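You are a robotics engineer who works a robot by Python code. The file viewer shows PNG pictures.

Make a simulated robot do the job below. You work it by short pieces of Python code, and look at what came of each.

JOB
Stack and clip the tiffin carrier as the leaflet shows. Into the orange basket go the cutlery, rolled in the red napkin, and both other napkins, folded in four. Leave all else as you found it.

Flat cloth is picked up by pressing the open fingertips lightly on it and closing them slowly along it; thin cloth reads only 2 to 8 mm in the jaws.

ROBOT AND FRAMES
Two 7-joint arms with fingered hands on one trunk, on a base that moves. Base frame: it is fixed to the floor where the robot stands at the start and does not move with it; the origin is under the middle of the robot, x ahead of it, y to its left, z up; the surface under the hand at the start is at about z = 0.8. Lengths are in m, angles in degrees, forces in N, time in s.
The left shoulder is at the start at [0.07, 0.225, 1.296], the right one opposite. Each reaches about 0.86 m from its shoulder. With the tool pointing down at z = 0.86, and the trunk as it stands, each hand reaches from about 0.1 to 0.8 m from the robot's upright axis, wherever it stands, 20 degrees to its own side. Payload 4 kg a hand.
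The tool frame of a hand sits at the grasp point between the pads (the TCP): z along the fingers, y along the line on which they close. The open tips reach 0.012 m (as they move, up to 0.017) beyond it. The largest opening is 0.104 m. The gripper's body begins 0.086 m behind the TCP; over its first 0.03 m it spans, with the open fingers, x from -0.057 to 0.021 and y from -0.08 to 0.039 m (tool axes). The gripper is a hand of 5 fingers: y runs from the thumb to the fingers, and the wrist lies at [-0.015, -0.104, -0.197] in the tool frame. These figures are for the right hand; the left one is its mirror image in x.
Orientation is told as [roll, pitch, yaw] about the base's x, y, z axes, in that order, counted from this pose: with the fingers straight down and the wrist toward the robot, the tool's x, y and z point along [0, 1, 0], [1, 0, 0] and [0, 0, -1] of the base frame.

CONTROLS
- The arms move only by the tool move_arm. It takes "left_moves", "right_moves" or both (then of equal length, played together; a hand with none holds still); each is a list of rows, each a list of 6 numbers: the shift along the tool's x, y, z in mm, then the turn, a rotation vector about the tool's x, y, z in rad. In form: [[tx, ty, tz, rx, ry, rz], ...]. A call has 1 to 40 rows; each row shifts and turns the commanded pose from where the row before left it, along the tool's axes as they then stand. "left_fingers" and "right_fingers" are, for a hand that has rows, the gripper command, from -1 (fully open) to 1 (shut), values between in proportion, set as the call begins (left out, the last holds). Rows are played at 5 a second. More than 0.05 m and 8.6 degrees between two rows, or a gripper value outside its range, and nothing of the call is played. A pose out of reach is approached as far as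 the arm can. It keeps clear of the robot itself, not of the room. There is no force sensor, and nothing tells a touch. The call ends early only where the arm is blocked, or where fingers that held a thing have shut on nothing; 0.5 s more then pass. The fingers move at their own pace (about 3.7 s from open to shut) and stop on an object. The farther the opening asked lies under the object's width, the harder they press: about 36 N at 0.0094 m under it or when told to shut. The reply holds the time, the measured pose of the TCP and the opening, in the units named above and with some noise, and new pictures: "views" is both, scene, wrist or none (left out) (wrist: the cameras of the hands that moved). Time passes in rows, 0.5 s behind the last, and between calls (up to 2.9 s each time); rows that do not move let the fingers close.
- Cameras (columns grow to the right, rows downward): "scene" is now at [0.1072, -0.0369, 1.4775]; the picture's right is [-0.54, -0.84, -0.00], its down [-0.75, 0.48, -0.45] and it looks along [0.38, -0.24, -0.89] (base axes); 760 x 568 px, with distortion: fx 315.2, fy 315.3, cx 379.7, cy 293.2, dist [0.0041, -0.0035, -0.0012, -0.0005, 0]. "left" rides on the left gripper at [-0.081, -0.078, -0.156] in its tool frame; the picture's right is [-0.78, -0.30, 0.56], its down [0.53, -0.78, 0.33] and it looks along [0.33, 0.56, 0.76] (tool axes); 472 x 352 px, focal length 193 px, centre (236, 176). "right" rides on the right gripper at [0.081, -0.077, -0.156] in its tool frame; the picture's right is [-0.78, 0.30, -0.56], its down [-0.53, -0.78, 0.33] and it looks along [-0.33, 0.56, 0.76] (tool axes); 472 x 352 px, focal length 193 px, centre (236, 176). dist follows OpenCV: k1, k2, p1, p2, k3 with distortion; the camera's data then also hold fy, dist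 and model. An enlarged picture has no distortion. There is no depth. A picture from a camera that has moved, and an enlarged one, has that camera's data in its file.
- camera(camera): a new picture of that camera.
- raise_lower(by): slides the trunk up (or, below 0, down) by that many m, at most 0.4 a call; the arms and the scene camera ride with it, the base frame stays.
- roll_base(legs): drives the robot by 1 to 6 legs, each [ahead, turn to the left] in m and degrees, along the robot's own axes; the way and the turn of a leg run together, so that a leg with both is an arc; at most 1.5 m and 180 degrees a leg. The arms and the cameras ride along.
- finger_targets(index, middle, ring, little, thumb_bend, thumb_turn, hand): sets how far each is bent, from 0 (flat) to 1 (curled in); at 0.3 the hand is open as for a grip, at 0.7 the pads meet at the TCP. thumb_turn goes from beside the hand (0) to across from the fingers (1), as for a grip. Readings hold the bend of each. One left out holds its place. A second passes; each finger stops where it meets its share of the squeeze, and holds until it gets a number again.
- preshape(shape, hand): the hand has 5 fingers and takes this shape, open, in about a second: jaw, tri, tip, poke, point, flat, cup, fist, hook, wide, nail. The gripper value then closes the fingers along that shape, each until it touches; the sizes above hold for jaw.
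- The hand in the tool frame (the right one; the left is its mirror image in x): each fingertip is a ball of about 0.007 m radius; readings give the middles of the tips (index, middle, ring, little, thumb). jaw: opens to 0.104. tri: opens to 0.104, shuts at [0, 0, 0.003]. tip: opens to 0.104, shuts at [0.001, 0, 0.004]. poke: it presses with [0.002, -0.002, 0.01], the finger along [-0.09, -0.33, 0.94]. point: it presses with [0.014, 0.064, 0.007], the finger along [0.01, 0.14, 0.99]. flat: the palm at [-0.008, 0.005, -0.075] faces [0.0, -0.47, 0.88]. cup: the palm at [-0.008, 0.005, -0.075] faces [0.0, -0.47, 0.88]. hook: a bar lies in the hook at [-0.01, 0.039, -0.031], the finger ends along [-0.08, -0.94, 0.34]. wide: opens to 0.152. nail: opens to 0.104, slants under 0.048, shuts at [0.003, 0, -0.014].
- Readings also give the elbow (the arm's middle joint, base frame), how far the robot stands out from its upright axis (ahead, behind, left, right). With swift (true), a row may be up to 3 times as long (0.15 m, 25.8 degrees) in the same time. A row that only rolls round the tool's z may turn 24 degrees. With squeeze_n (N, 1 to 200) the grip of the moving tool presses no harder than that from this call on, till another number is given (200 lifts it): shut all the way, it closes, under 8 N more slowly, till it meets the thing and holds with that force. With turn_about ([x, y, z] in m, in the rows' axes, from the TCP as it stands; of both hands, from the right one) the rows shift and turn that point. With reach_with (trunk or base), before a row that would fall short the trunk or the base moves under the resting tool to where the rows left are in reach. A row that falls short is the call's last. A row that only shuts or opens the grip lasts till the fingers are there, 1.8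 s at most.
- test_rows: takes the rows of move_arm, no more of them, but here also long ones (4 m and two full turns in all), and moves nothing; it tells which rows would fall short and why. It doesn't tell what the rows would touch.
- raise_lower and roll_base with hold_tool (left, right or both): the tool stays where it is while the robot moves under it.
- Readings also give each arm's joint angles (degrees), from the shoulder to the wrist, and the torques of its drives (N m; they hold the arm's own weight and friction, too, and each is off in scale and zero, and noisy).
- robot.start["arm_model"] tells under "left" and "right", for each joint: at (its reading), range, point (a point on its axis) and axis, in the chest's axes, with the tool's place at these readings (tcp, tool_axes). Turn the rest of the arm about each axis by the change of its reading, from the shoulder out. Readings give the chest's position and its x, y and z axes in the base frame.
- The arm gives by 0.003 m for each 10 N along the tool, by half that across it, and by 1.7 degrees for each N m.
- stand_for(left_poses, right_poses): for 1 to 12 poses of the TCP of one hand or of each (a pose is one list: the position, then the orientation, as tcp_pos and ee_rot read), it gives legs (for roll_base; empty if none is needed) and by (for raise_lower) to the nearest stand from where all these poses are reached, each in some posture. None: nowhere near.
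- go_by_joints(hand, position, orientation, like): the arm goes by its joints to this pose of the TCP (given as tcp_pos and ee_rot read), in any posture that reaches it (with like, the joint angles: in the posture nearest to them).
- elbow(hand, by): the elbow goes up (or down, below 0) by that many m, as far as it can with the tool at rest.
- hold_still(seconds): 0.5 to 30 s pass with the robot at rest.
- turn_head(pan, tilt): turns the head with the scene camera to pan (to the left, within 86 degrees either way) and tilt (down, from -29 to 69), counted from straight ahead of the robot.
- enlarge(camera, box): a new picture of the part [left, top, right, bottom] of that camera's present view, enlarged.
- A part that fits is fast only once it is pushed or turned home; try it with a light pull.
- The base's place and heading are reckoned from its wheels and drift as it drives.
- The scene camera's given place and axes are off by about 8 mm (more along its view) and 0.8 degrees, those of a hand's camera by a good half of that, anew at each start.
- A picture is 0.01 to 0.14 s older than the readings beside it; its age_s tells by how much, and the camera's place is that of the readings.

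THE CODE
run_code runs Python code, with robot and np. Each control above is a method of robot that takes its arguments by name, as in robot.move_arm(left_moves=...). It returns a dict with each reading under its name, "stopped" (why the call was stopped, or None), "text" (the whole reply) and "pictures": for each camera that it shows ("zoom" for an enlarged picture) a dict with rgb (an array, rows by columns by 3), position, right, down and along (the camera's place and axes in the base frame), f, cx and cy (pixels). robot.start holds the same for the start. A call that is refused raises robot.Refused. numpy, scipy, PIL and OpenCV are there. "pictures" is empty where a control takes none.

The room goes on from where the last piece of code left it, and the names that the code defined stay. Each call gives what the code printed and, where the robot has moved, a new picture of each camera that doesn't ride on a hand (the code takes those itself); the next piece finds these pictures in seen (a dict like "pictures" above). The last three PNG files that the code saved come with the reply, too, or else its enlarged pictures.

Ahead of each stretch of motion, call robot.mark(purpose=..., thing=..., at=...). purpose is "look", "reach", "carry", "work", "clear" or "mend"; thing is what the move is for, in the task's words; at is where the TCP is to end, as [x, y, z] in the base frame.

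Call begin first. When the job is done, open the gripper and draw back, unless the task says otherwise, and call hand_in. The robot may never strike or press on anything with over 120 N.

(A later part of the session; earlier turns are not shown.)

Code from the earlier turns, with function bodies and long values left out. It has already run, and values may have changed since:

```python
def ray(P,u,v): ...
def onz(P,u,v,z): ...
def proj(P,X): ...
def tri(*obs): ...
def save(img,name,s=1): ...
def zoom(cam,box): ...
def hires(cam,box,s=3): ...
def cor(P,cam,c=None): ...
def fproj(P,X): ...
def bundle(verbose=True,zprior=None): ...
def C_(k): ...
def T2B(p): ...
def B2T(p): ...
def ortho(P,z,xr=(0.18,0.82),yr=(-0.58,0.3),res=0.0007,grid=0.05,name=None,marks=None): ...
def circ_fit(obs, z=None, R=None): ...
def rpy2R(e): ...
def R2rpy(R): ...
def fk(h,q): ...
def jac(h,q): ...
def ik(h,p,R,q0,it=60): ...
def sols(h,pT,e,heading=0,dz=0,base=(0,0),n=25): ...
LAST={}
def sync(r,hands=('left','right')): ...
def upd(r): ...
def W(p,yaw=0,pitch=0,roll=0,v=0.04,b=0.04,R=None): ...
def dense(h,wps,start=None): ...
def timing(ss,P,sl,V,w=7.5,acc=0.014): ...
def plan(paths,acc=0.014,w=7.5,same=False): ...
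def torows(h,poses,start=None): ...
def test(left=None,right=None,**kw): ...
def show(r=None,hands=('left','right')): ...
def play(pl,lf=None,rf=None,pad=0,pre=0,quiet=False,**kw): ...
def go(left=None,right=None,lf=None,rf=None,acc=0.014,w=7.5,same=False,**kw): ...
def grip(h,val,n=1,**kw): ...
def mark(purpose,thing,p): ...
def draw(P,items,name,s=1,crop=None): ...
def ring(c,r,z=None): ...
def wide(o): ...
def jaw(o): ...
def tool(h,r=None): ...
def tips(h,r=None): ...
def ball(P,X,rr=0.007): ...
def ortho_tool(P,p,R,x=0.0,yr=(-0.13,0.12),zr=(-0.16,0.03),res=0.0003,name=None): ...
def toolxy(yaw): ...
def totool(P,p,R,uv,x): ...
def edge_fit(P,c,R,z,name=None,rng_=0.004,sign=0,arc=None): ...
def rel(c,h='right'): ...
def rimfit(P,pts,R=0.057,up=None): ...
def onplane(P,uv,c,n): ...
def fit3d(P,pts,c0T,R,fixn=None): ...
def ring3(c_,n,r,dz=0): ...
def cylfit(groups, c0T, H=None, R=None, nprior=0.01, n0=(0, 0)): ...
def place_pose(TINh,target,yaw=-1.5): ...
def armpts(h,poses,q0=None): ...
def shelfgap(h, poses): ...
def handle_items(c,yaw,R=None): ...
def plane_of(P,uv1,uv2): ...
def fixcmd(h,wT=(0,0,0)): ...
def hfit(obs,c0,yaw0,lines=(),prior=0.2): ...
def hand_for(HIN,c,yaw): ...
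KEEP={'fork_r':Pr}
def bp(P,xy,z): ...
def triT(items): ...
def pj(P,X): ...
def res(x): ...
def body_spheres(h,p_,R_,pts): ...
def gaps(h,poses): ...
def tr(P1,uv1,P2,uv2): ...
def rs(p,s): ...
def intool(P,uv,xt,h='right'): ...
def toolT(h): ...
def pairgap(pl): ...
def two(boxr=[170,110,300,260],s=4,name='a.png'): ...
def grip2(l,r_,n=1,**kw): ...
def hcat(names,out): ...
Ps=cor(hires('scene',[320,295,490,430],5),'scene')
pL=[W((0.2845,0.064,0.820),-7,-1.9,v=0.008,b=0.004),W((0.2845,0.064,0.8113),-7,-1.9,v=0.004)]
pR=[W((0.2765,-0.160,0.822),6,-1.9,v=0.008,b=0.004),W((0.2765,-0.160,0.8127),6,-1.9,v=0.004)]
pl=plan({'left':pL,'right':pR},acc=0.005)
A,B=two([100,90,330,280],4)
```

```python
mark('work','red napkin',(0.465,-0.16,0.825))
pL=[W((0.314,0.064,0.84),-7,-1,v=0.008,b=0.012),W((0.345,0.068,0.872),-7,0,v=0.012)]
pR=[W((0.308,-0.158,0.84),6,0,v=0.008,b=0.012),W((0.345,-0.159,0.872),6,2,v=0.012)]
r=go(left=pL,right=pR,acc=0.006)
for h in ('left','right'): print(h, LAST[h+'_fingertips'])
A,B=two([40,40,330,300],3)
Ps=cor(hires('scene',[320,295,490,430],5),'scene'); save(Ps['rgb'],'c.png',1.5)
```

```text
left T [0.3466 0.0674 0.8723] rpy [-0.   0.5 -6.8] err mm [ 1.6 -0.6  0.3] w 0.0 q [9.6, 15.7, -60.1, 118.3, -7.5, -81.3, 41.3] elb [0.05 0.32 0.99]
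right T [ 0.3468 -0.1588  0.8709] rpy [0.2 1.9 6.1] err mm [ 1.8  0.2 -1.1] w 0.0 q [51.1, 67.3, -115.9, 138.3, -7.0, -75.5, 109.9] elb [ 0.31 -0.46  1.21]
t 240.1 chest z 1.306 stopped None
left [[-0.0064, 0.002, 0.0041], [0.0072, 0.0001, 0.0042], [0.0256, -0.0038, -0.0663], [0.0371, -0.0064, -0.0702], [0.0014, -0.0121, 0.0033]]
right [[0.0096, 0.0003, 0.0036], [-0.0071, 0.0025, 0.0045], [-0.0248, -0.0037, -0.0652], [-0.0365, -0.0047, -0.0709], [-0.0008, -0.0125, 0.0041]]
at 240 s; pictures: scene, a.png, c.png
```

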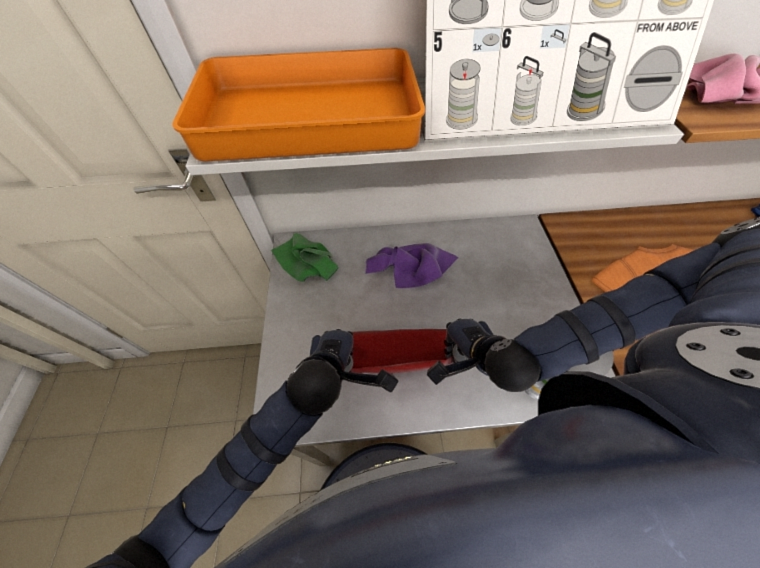

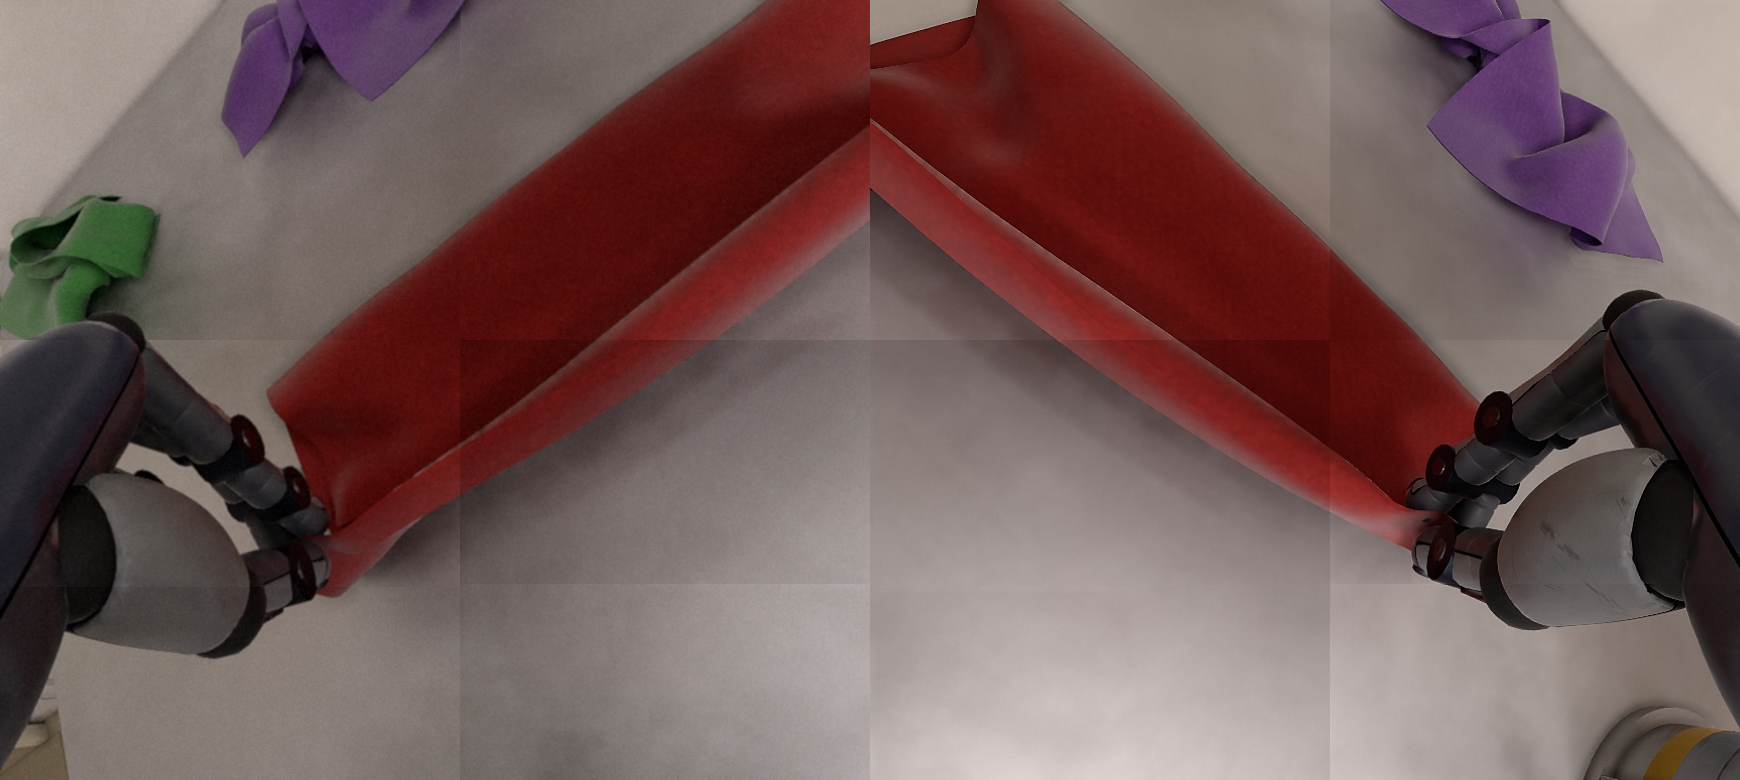

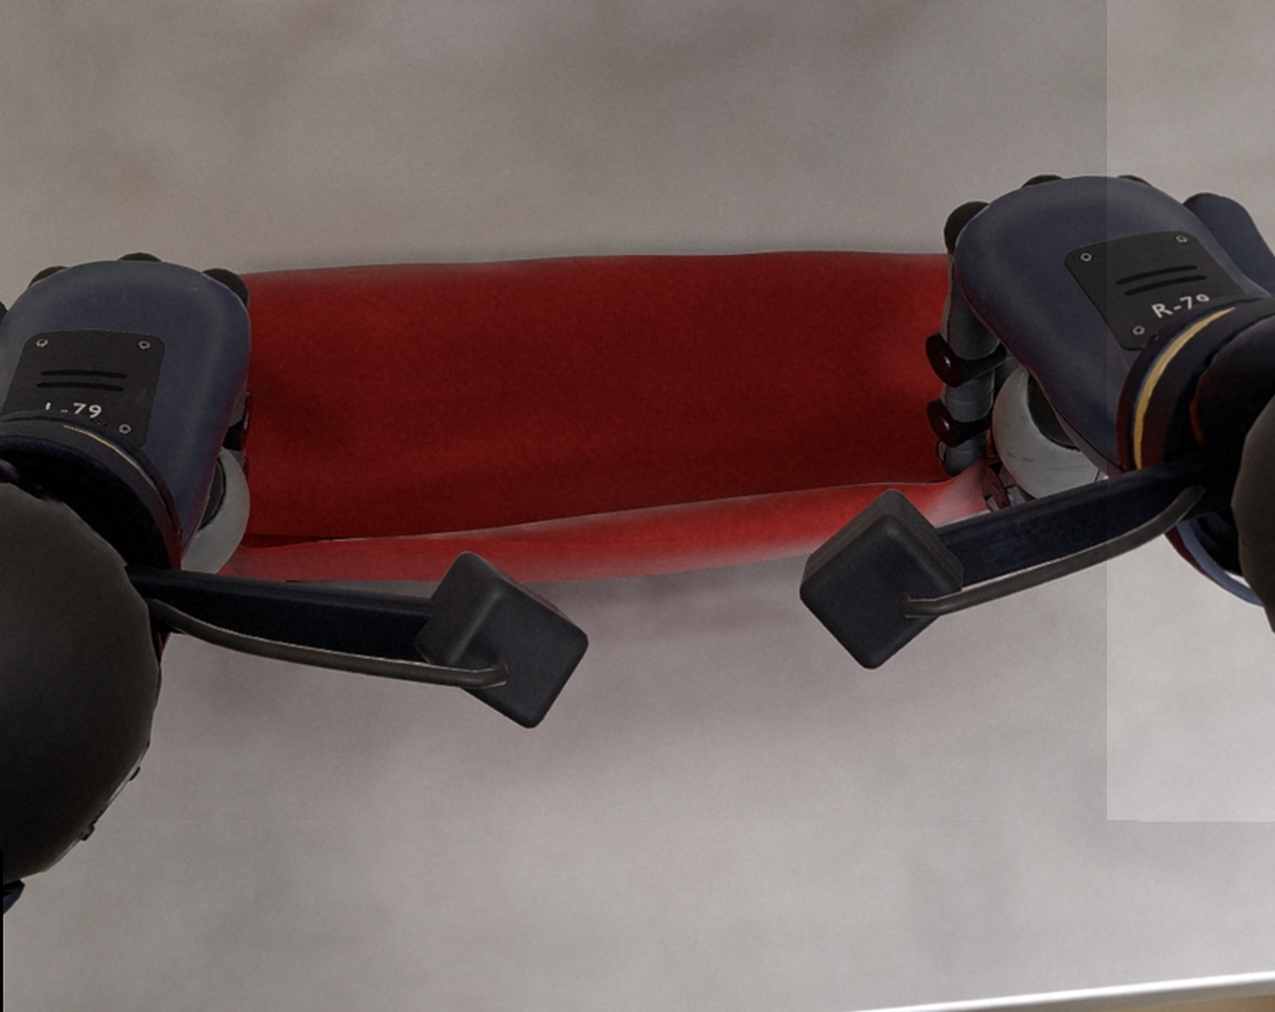

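```python
pL=[W((0.395,0.070,0.888),-6,2,v=0.014,b=0.02),W((0.452,0.070,0.868),-5,6,v=0.012,b=0.02),W((0.478,0.068,0.83),-5,8,v=0.008)]
pR=[W((0.395,-0.160,0.884),5,3,v=0.014,b=0.02),W((0.448,-0.160,0.862),5,6,v=0.012,b=0.02),W((0.472,-0.160,0.828),5,8,v=0.008)]
pl=plan({'left':pL,'right':pR},acc=0.006); print(pairgap(pl),gaps('right',pl['right']))
r=go(left=pL,right=pR,acc=0.006)
for h in ('left','right'): print(h, LAST[h+'_fingertips'])
A,B=two([40,40,330,300],3)
Ps=cor(hires('scene',[320,275,490,410],5),'scene'); save(Ps['rgb'],'c.png',1.5)
```

```text
(np.float64(0.028), 'cam', 'cam', 16) {'carrier': (0.051, 'forearm'), 'shelf': (0.154, 'forearm'), 'wall': (0.279, 'knuckle'), 'table': (0.056, 'knuckle')}
left T [0.4794 0.0672 0.829 ] rpy [-0.2  8.3 -4.8] err mm [ 1.4 -0.8 -1. ] w 0.0 q [25.5, 2.2, -53.0, 84.7, 6.0, -74.3, 34.0] elb [0.16 0.27 1.01]
right T [ 0.4738 -0.1606  0.8259] rpy [0.  8.1 5. ] err mm [ 1.8 -0.6 -2.1] w 0.0 q [60.7, 61.5, -109.5, 113.8, 18.9, -55.1, 96.1] elb [ 0.34 -0.43  1.21]
t 243.9 chest z 1.3051 stopped None
left [[-0.0064, 0.002, 0.0041], [0.0072, 0.0001, 0.0042], [0.0256, -0.0038, -0.0663], [0.0371, -0.0064, -0.0702], [0.0004, -0.0106, 0.003]]
right [[0.0096, 0.0003, 0.0036], [-0.0071, 0.0025, 0.0045], [-0.0248, -0.0037, -0.0652], [-0.0365, -0.0047, -0.0709], [-0.0008, -0.0125, 0.0041]]
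at 244 s; pictures: scene, a.png, c.png
```

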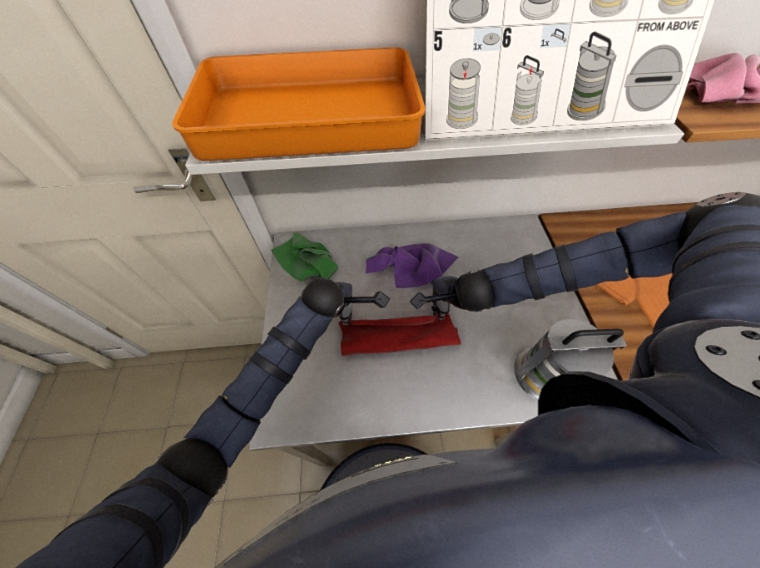

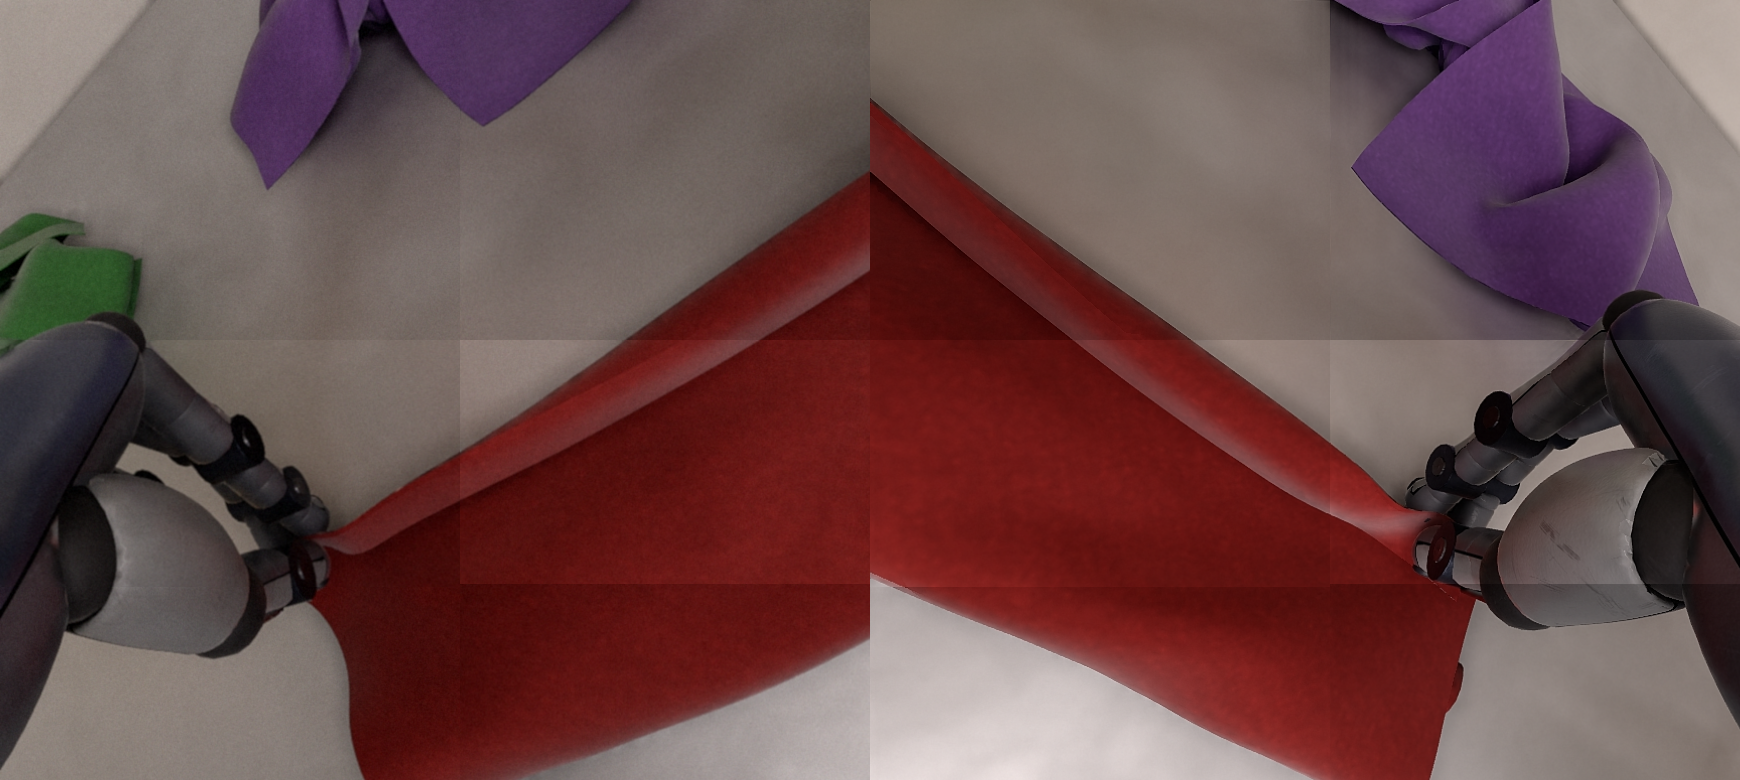

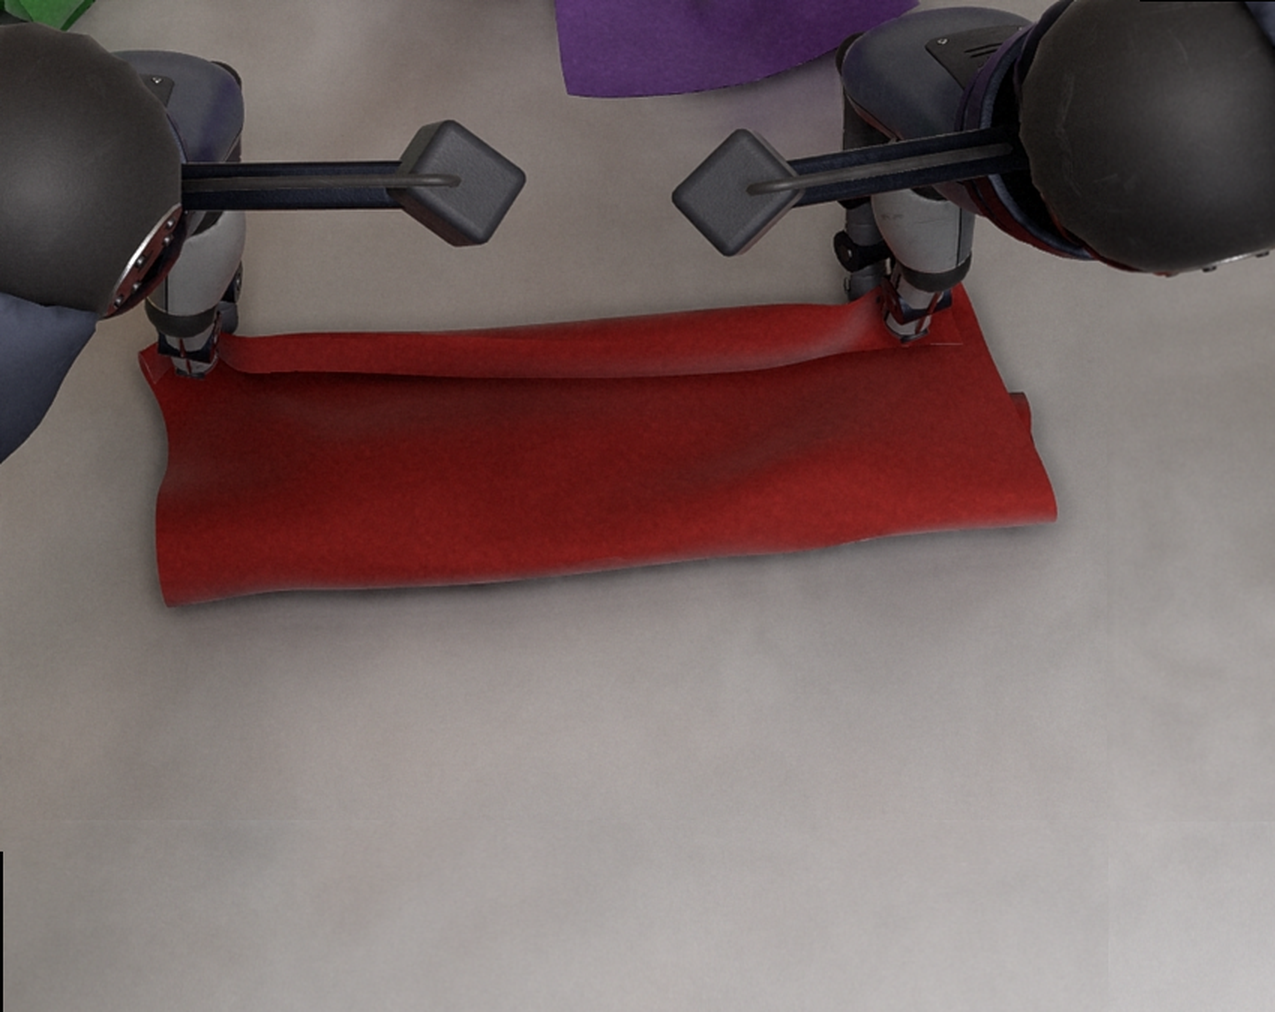

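```python
mark('clear','red napkin',(0.52,-0.15,0.85))
pL=[W((0.488,0.068,0.829),-5,8,v=0.004,b=0.004),W((0.528,0.069,0.834),-5,5,v=0.010,b=0.012),W((0.53,0.10,0.875),-3,0,v=0.025,b=0.03),W((0.46,0.25,0.895),0,0,v=0.04)]
pR=[W((0.482,-0.160,0.827),5,8,v=0.004,b=0.004),W((0.522,-0.160,0.832),5,5,v=0.010,b=0.012),W((0.515,-0.15,0.872),3,0,v=0.02,b=0.025),W((0.45,-0.10,0.88),0,0,v=0.02)]
pl=plan({'left':pL,'right':pR},acc=0.008); print(len(pl['left']),pairgap(pl),gaps('right',pl['right']))
r=go(left=pL,right=pR,lf=jaw(0.03),rf=jaw(0.03),acc=0.008,pre=1)
Ps=cor(hires('scene',[320,275,490,410],5),'scene'); save(Ps['rgb'],'c.png',1.5)
B=cor(hires('right',[40,40,380,330],3),'right'); save(B['rgb'],'a.png',1)
o=ortho(Ps,0.81,xr=(0.36,0.54),yr=(-0.22,0.12),res=0.0003,grid=0.02,name='b.png')
```

```text
17 (np.float64(0.028), 'cam', 'cam', 0) {'carrier': (0.053, 'forearm'), 'shelf': (0.133, 'forearm'), 'wall': (0.234, 'knuckle'), 'table': (0.055, 'knuckle')}
left T [0.4615 0.2495 0.8952] rpy [-0.1  0.2 -0.3] err mm [ 1.5 -0.5  0.2] w 0.0272 q [20.9, 27.9, -39.9, 107.7, 17.7, -71.8, 29.8] elb [0.09 0.41 1.03]
right T [ 0.4515 -0.1004  0.8786] rpy [ 0.1 -0.1 -0.2] err mm [ 1.5 -0.4 -1.4] w 0.03 q [60.0, 54.6, -106.8, 125.6, 11.6, -77.6, 108.1] elb [ 0.36 -0.4   1.2 ]
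t 248.8 chest z 1.3053 stopped None
at 249 s; pictures: scene, c.png, a.png, b.png
```

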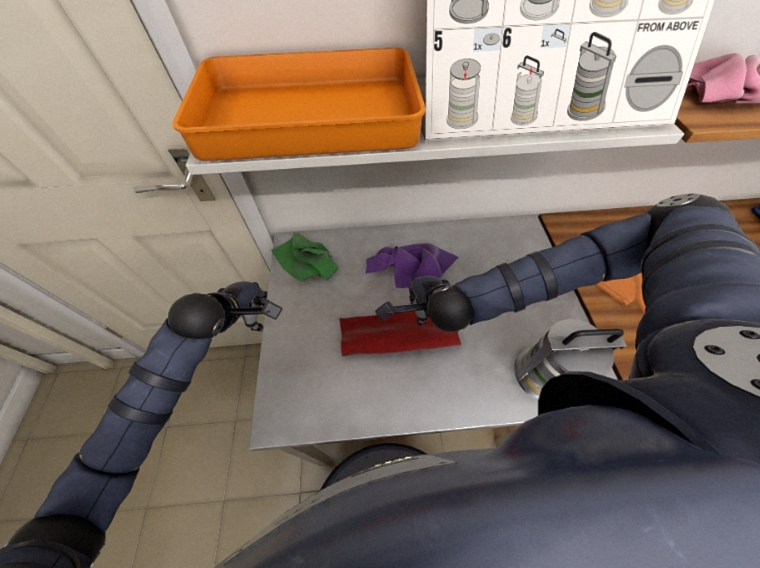

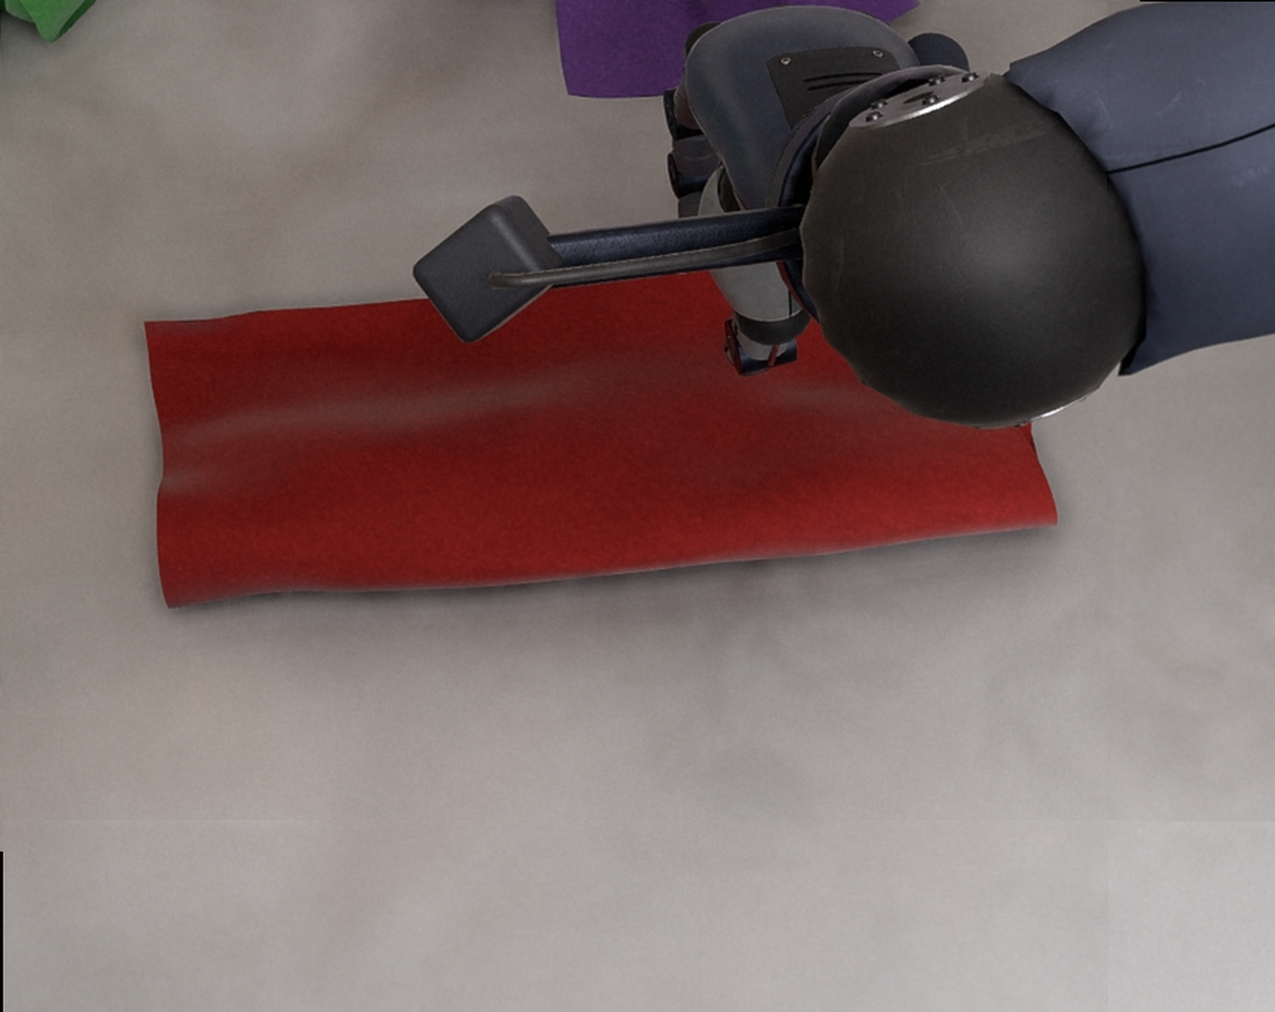

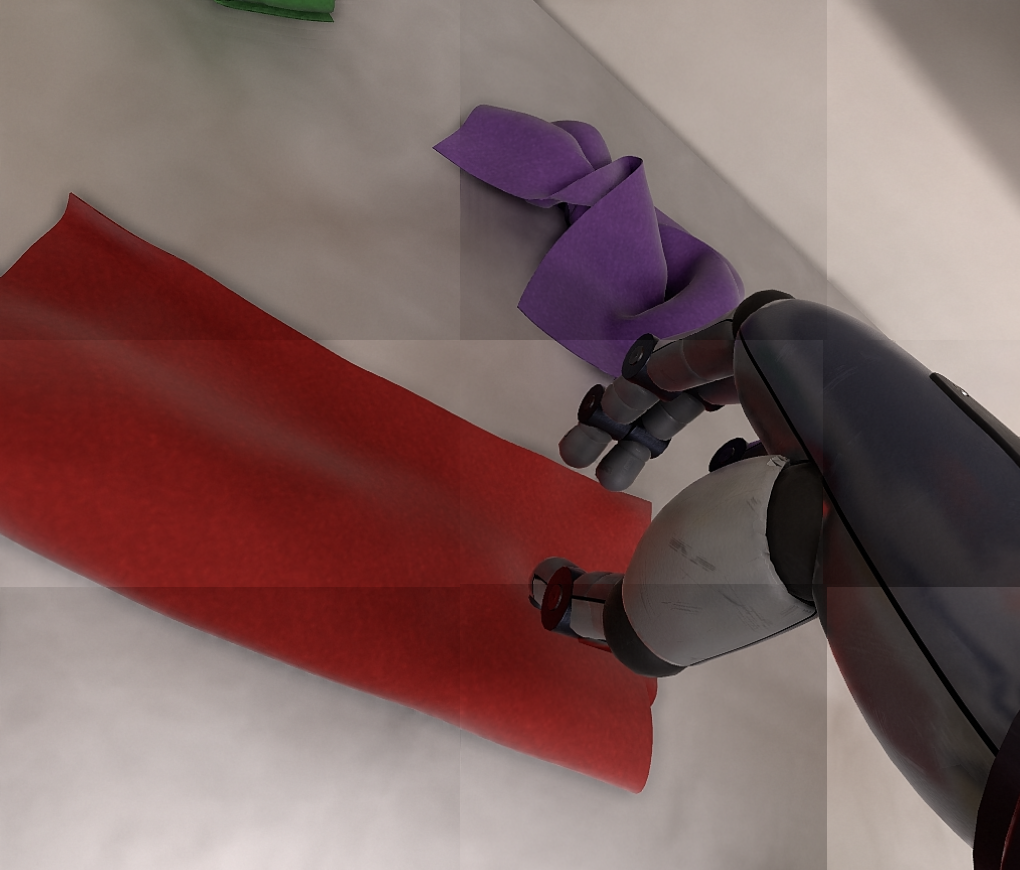

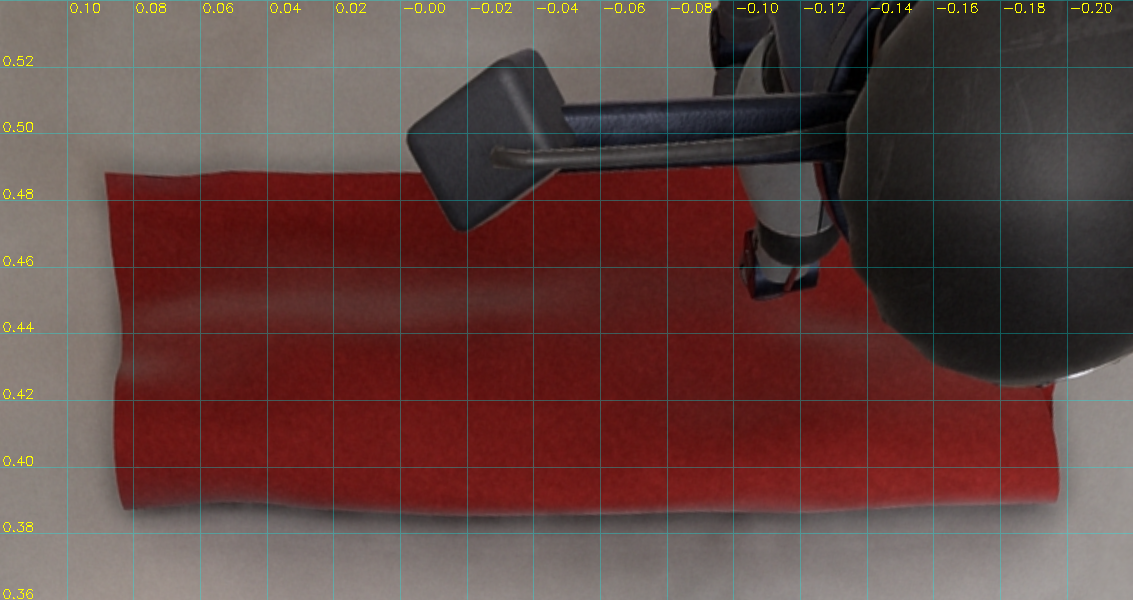

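```python
Pb=cor(hires('scene',[160,30,440,185],4),'scene'); KEEP['basket']=Pb
save(Pb['rgb'],'a.png',1); save(C_('Hb')['rgb'],'b.png',1.1667)
print(np.round(B2T(Pb['position']),3))
```

```text
[0.115 0.011 1.505]
at 249 s; pictures: a.png, b.png
```

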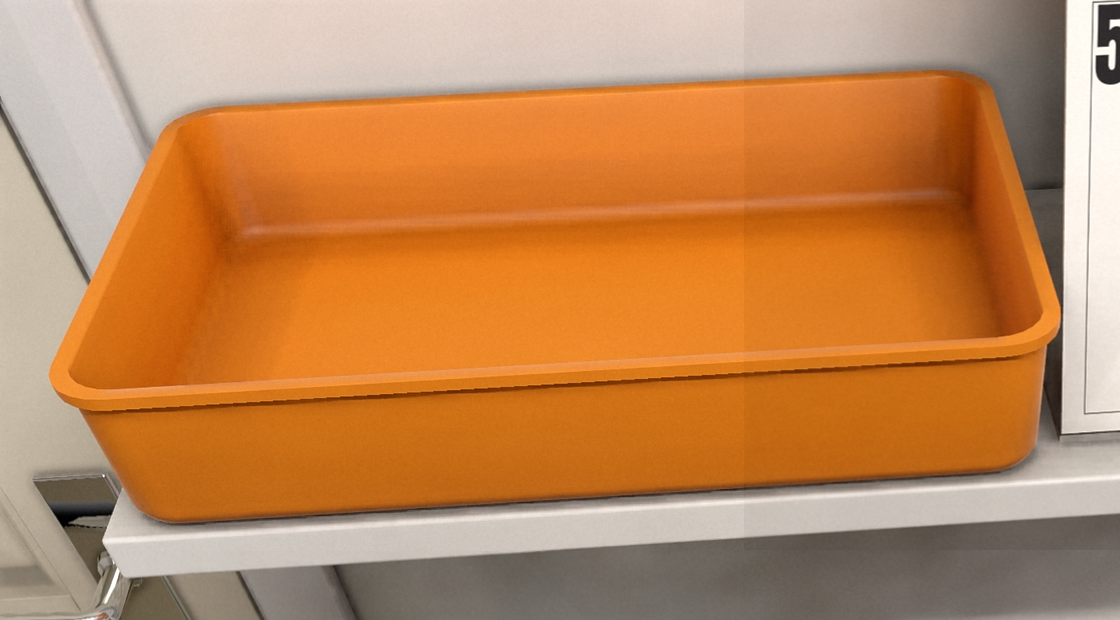

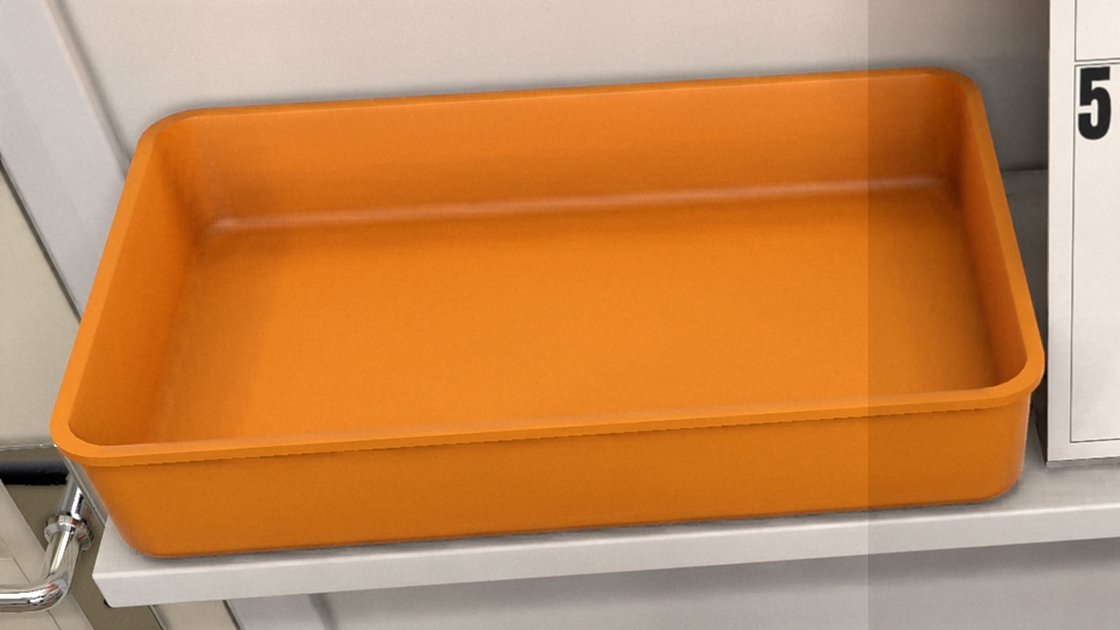

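```python
Hb=C_('Hb'); k=1.1667
def line_tr(P1,a1,b1,P2,uv2):
    # point seen in P2 on a line seen in P1
    pts=np.linspace(a1,b1,400); return min([tr(P1,v,P2,uv2) for v in pts],key=lambda z:z[1])
print('shelf corner top',tr(Pb,(103,540),Hb,rs((93,574),k)),' bottom',tr(Pb,(125,578),Hb,rs((113,607),k)))
print('leaflet foot',tr(Pb,(1062,434),Hb,rs((1047,461),k)))
# lines along y: intersect the two planes in the x-z section
def xz(P,uv): 
    c=B2T(P['position']); d=B2T(onz(P,uv[0],uv[1],0.5))-c; return c,d
def ytri(uv1,uv2):
    c1,d1=xz(Pb,uv1); c2,d2=xz(Hb,rs(uv2,k))
    t=np.linalg.solve(np.array([[d1[0],-d2[0]],[d1[2],-d2[2]]]),[c2[0]-c1[0],c2[2]-c1[2]]); return np.round(c1+d1*t[0],4), np.round((c2+d2*t[1])[1],3)
print('near rim inner',ytri((560,365),(560,417)))
print('far rim outer',ytri((560,90),(560,87)))
print('far floor line',ytri((560,216),(560,207)))
print('near foot',ytri((560,499),(560,532)))
print('shelf front top',ytri((560,512),(560,546)))
print('wall/shelf',ytri((1045,189),(1025,171)))
for zz in (1.255,1.26,1.265,1.27):
    print(zz,[np.round(B2T(onz(Pb,*uv,zz))[:2],3).tolist() for uv in [(70,370),(165,140),(1040,310),(975,95),(560,365),(560,95)]])
```

```text
shelf corner top (array([0.5717, 0.2793, 1.197 ]), np.float64(0.2))  bottom (array([0.5695, 0.2783, 1.1812]), np.float64(0.1))
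leaflet foot (array([ 0.5909, -0.1009,  1.2042]), np.float64(0.8))
near rim inner (array([0.5753, 0.0894, 1.2526]), np.float64(0.087))
far rim outer (array([0.8049, 0.1004, 1.2517]), np.float64(0.092))
far floor line (array([0.7813, 0.1086, 1.21  ]), np.float64(0.099))
near foot (array([0.5703, 0.1002, 1.2032]), np.float64(0.096))
shelf front top (array([0.5636, 0.1001, 1.2021]), np.float64(0.096))
wall/shelf (array([ 0.8063, -0.1289,  1.199 ]), np.float64(-0.124))
1.255 [[0.586, 0.264], [0.766, 0.268], [0.589, -0.087], [0.769, -0.086], [0.571, 0.089], [0.791, 0.099]]
1.26 [[0.577, 0.259], [0.753, 0.263], [0.579, -0.085], [0.756, -0.084], [0.562, 0.087], [0.777, 0.097]]
1.265 [[0.568, 0.254], [0.74, 0.258], [0.57, -0.083], [0.743, -0.082], [0.553, 0.086], [0.764, 0.095]]
1.27 [[0.558, 0.249], [0.727, 0.253], [0.56, -0.081], [0.73, -0.08], [0.543, 0.084], [0.75, 0.094]]
at 249 s; pictures: none, as the robot has not moved
```

```python
mark('reach','cutlery roll',(0.418,-0.033,0.813))
pR=[W((0.419,-0.036,0.862),0,0,v=0.012,b=0.012),W((0.4168,-0.033,0.8147),0,-0.5,v=0.010)]
pl=plan({'right':pR}); print(len(pl['right']),gaps('right',pl['right']))
r=go(right=pR,rf=jaw(0.078),squeeze_n=20)
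print(np.round([B2T(t) for t in tips('right')],4)[[0,1,4]])
r=grip('right',1,n=3,squeeze_n=20)
print(LAST['right_fingertips'])
B=cor(hires('right',[40,40,380,330],3),'right'); save(B['rgb'],'a.png',1)
```

```text
12 {'carrier': (0.046, 'forearm'), 'shelf': (0.128, 'forearm'), 'wall': (0.31, 'knuckle'), 'table': (0.048, 'knuckle')}
right T [ 0.4185 -0.0337  0.8128] rpy [ 0.1 -0.5 -0.1] err mm [ 1.7 -0.7 -1.9] w 0.0793 q [52.7, 38.0, -109.4, 114.5, 6.3, -82.9, 116.0] elb [ 0.38 -0.32  1.14]
t 251.7 chest z 1.3051 stopped None
[[ 0.465  -0.0244  0.8084]
 [ 0.4645 -0.0424  0.8092]
 [ 0.3716 -0.034   0.8097]]
right T [ 0.4183 -0.0335  0.8135] rpy [ 0.1 -0.5 -0.1] err mm [ 1.5 -0.5 -1.2] w 0.0 q [52.7, 38.0, -109.4, 114.7, 6.3, -83.0, 116.0] elb [ 0.38 -0.32  1.14]
t 255.6 chest z 1.3051 stopped None
[[0.0079, -0.0002, 0.0038], [-0.0074, 0.0012, 0.0053], [-0.0247, -0.0067, -0.0629], [-0.0357, -0.0079, -0.0692], [-0.0003, -0.0149, 0.0025]]
at 257 s; pictures: scene, a.png
```

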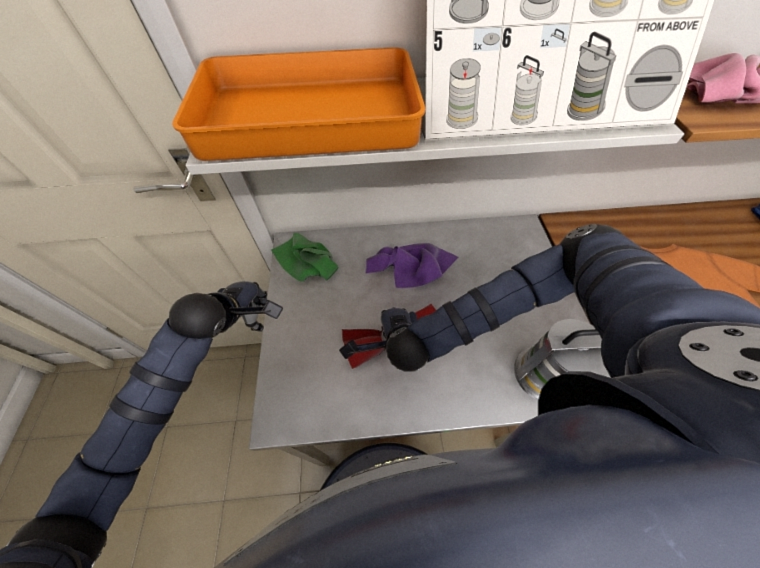

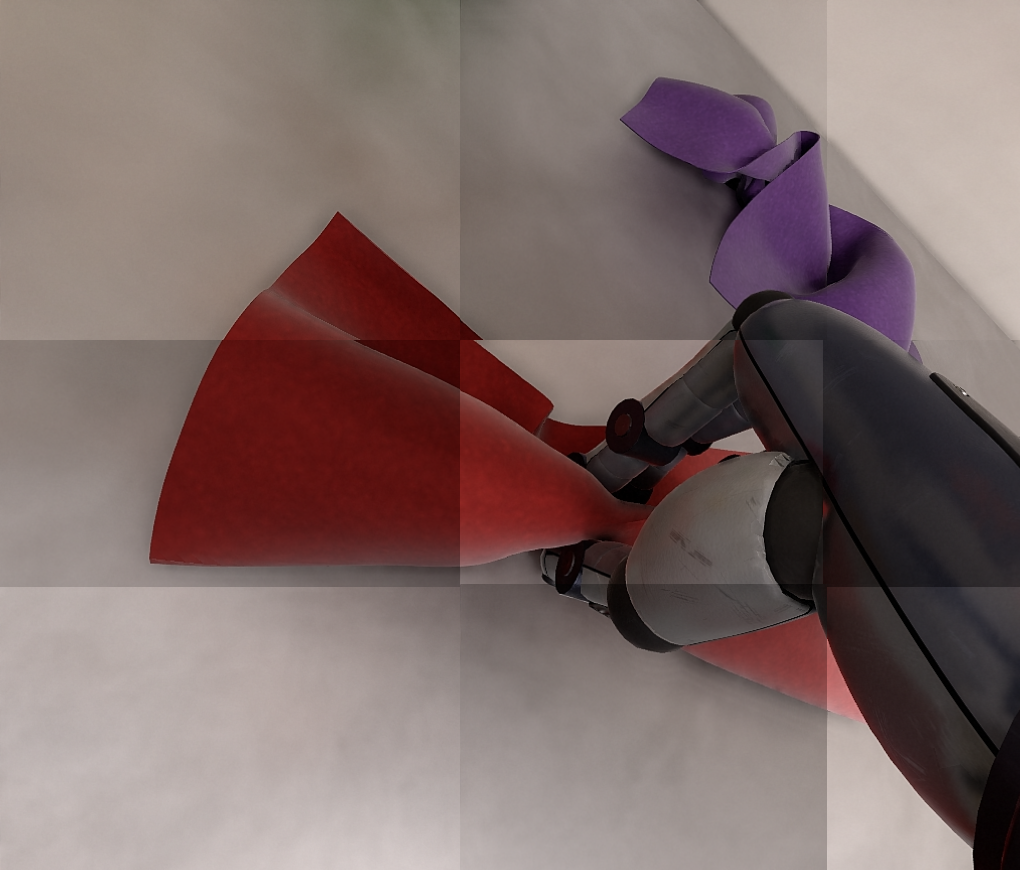

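```python
mark('carry','cutlery roll',(0.745,0.111,1.222))
r=go(right=[W((0.4168,-0.033,0.865),0,-0.5,v=0.010)],acc=0.005)
print(LAST['right_fingertips'])
B=cor(hires('right',[40,40,380,330],3),'right'); save(B['rgb'],'a.png',1)
Ps=cor(hires('scene',[320,275,490,410],5),'scene'); save(Ps['rgb'],'c.png',1.3)
Zl=cor(hires('left',[300,60,472,300],4),'left'); save(Zl['rgb'],'b.png',1)
```

```text
right T [ 0.4184 -0.0338  0.8631] rpy [-0.  -0.6 -0.1] err mm [ 1.6 -0.8 -1.9] w 0.0 q [56.8, 40.4, -107.2, 122.8, 10.7, -88.3, 113.6] elb [ 0.39 -0.33  1.16]
t 259.0 chest z 1.3048 stopped None
[[0.0101, -0.0011, 0.0039], [-0.0071, 0.0011, 0.0054], [-0.0253, -0.0039, -0.0669], [-0.0373, -0.005, -0.0712], [-0.0011, -0.0148, 0.0035]]
at 260 s; pictures: scene, a.png, c.png, b.png
```

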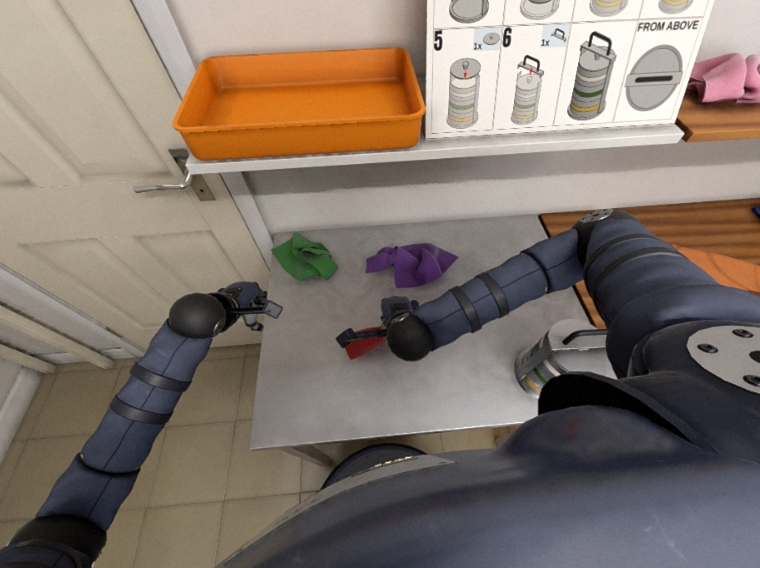

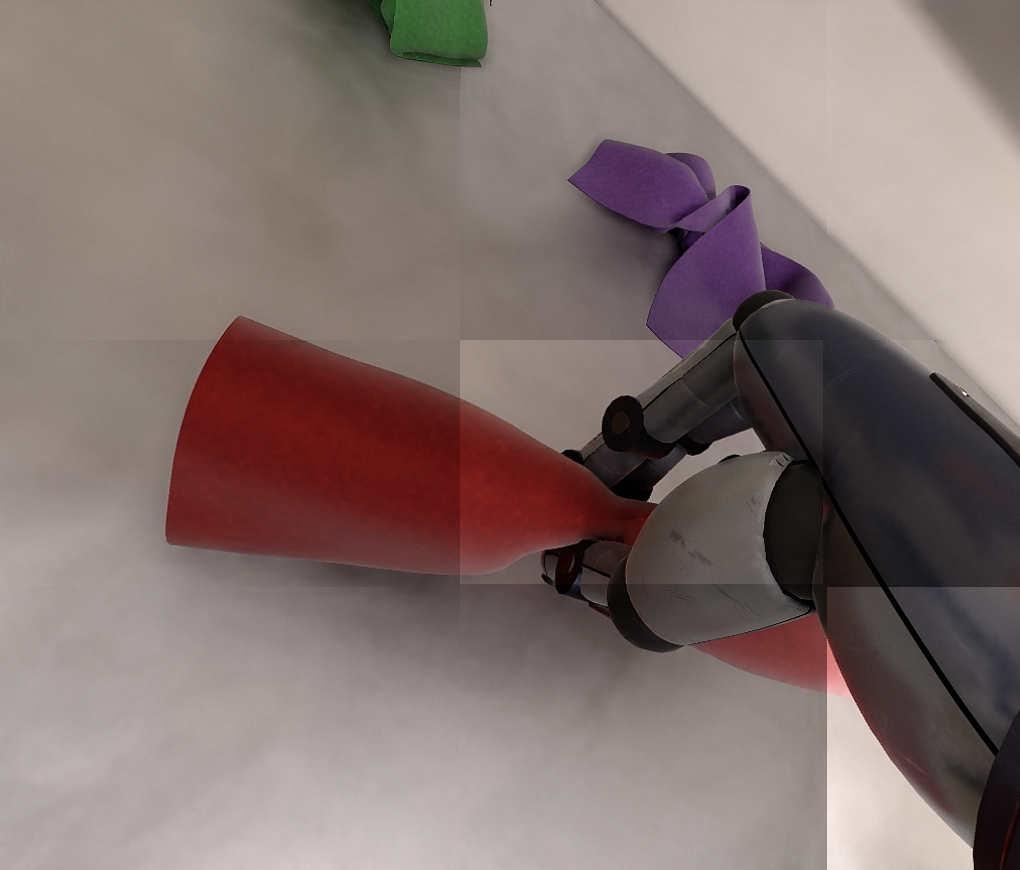

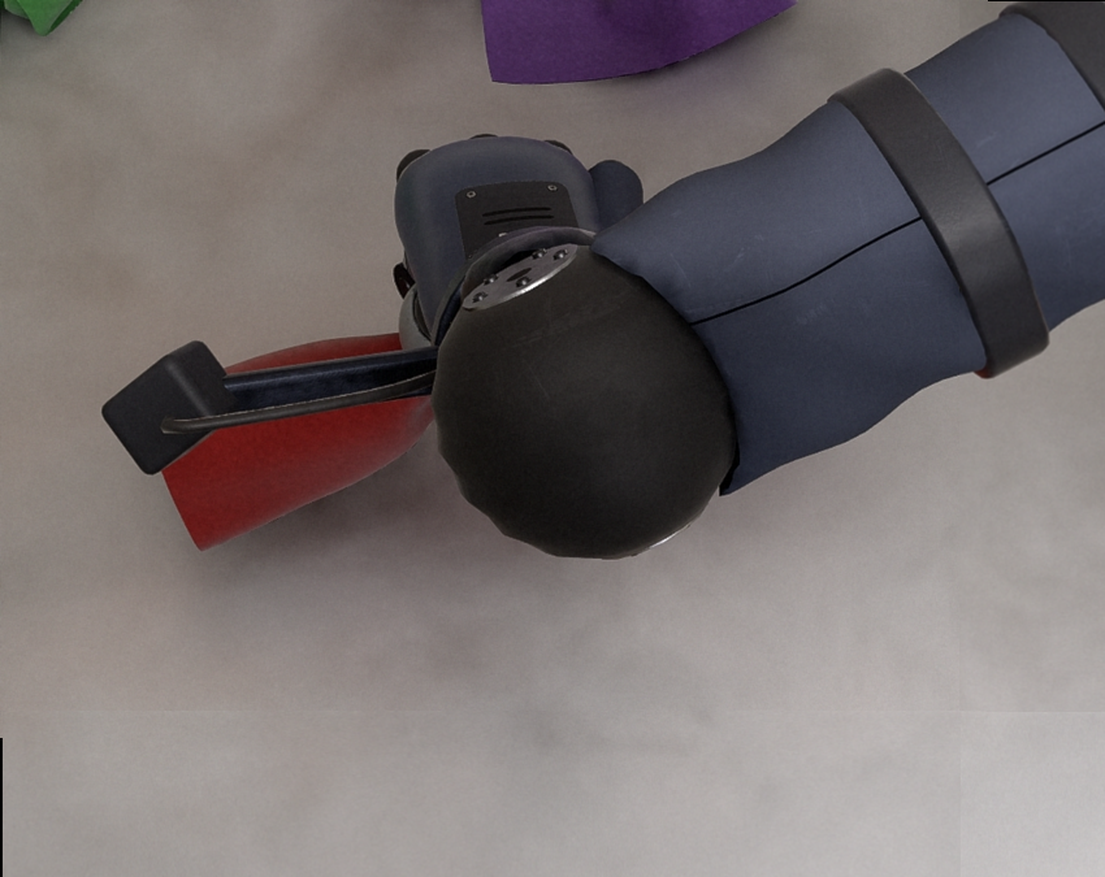

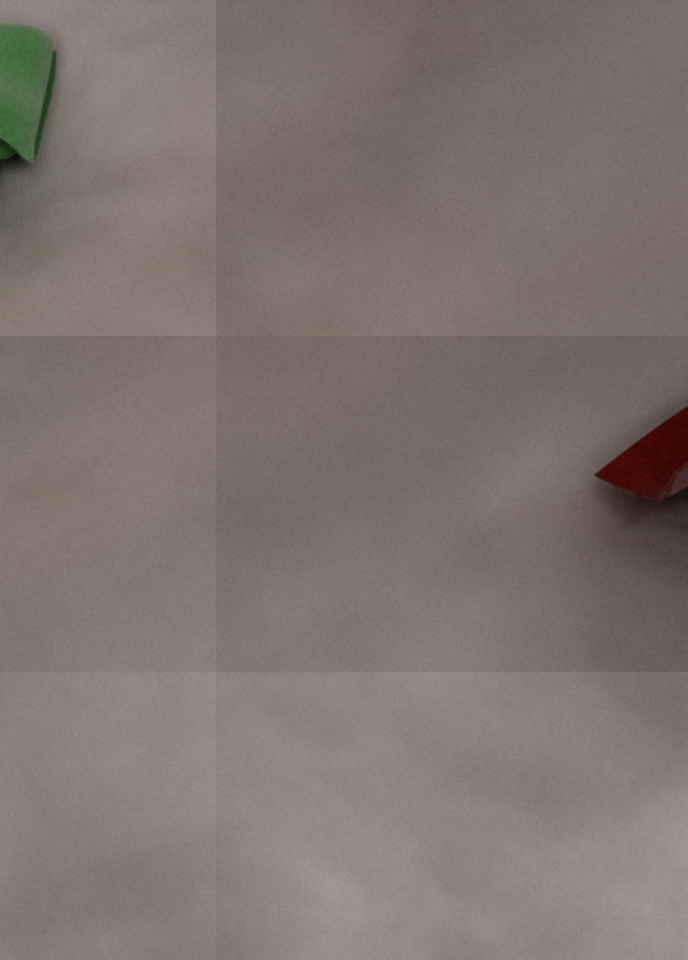

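```python
print(tr(B,(168,542),Ps,rs((202,550),1.3)))
r_=robot.camera(camera='left'); save(r_['pictures']['left']['rgb'],'a.png',2)
r_=robot.camera(camera='right'); save(r_['pictures']['right']['rgb'],'b.png',2)
print(np.round(B2T(onz(Zl,595,476,0.802)),3))
print(LAST['right_joint torques'])
```

```text
(array([0.3646, 0.0617, 0.8421]), np.float64(2.2))
[0.427 0.077 0.802]
[11.77, 1.83, 5.54, 2.81, -0.54, -0.34, -0.13]
at 260 s; pictures: a.png, b.png
```

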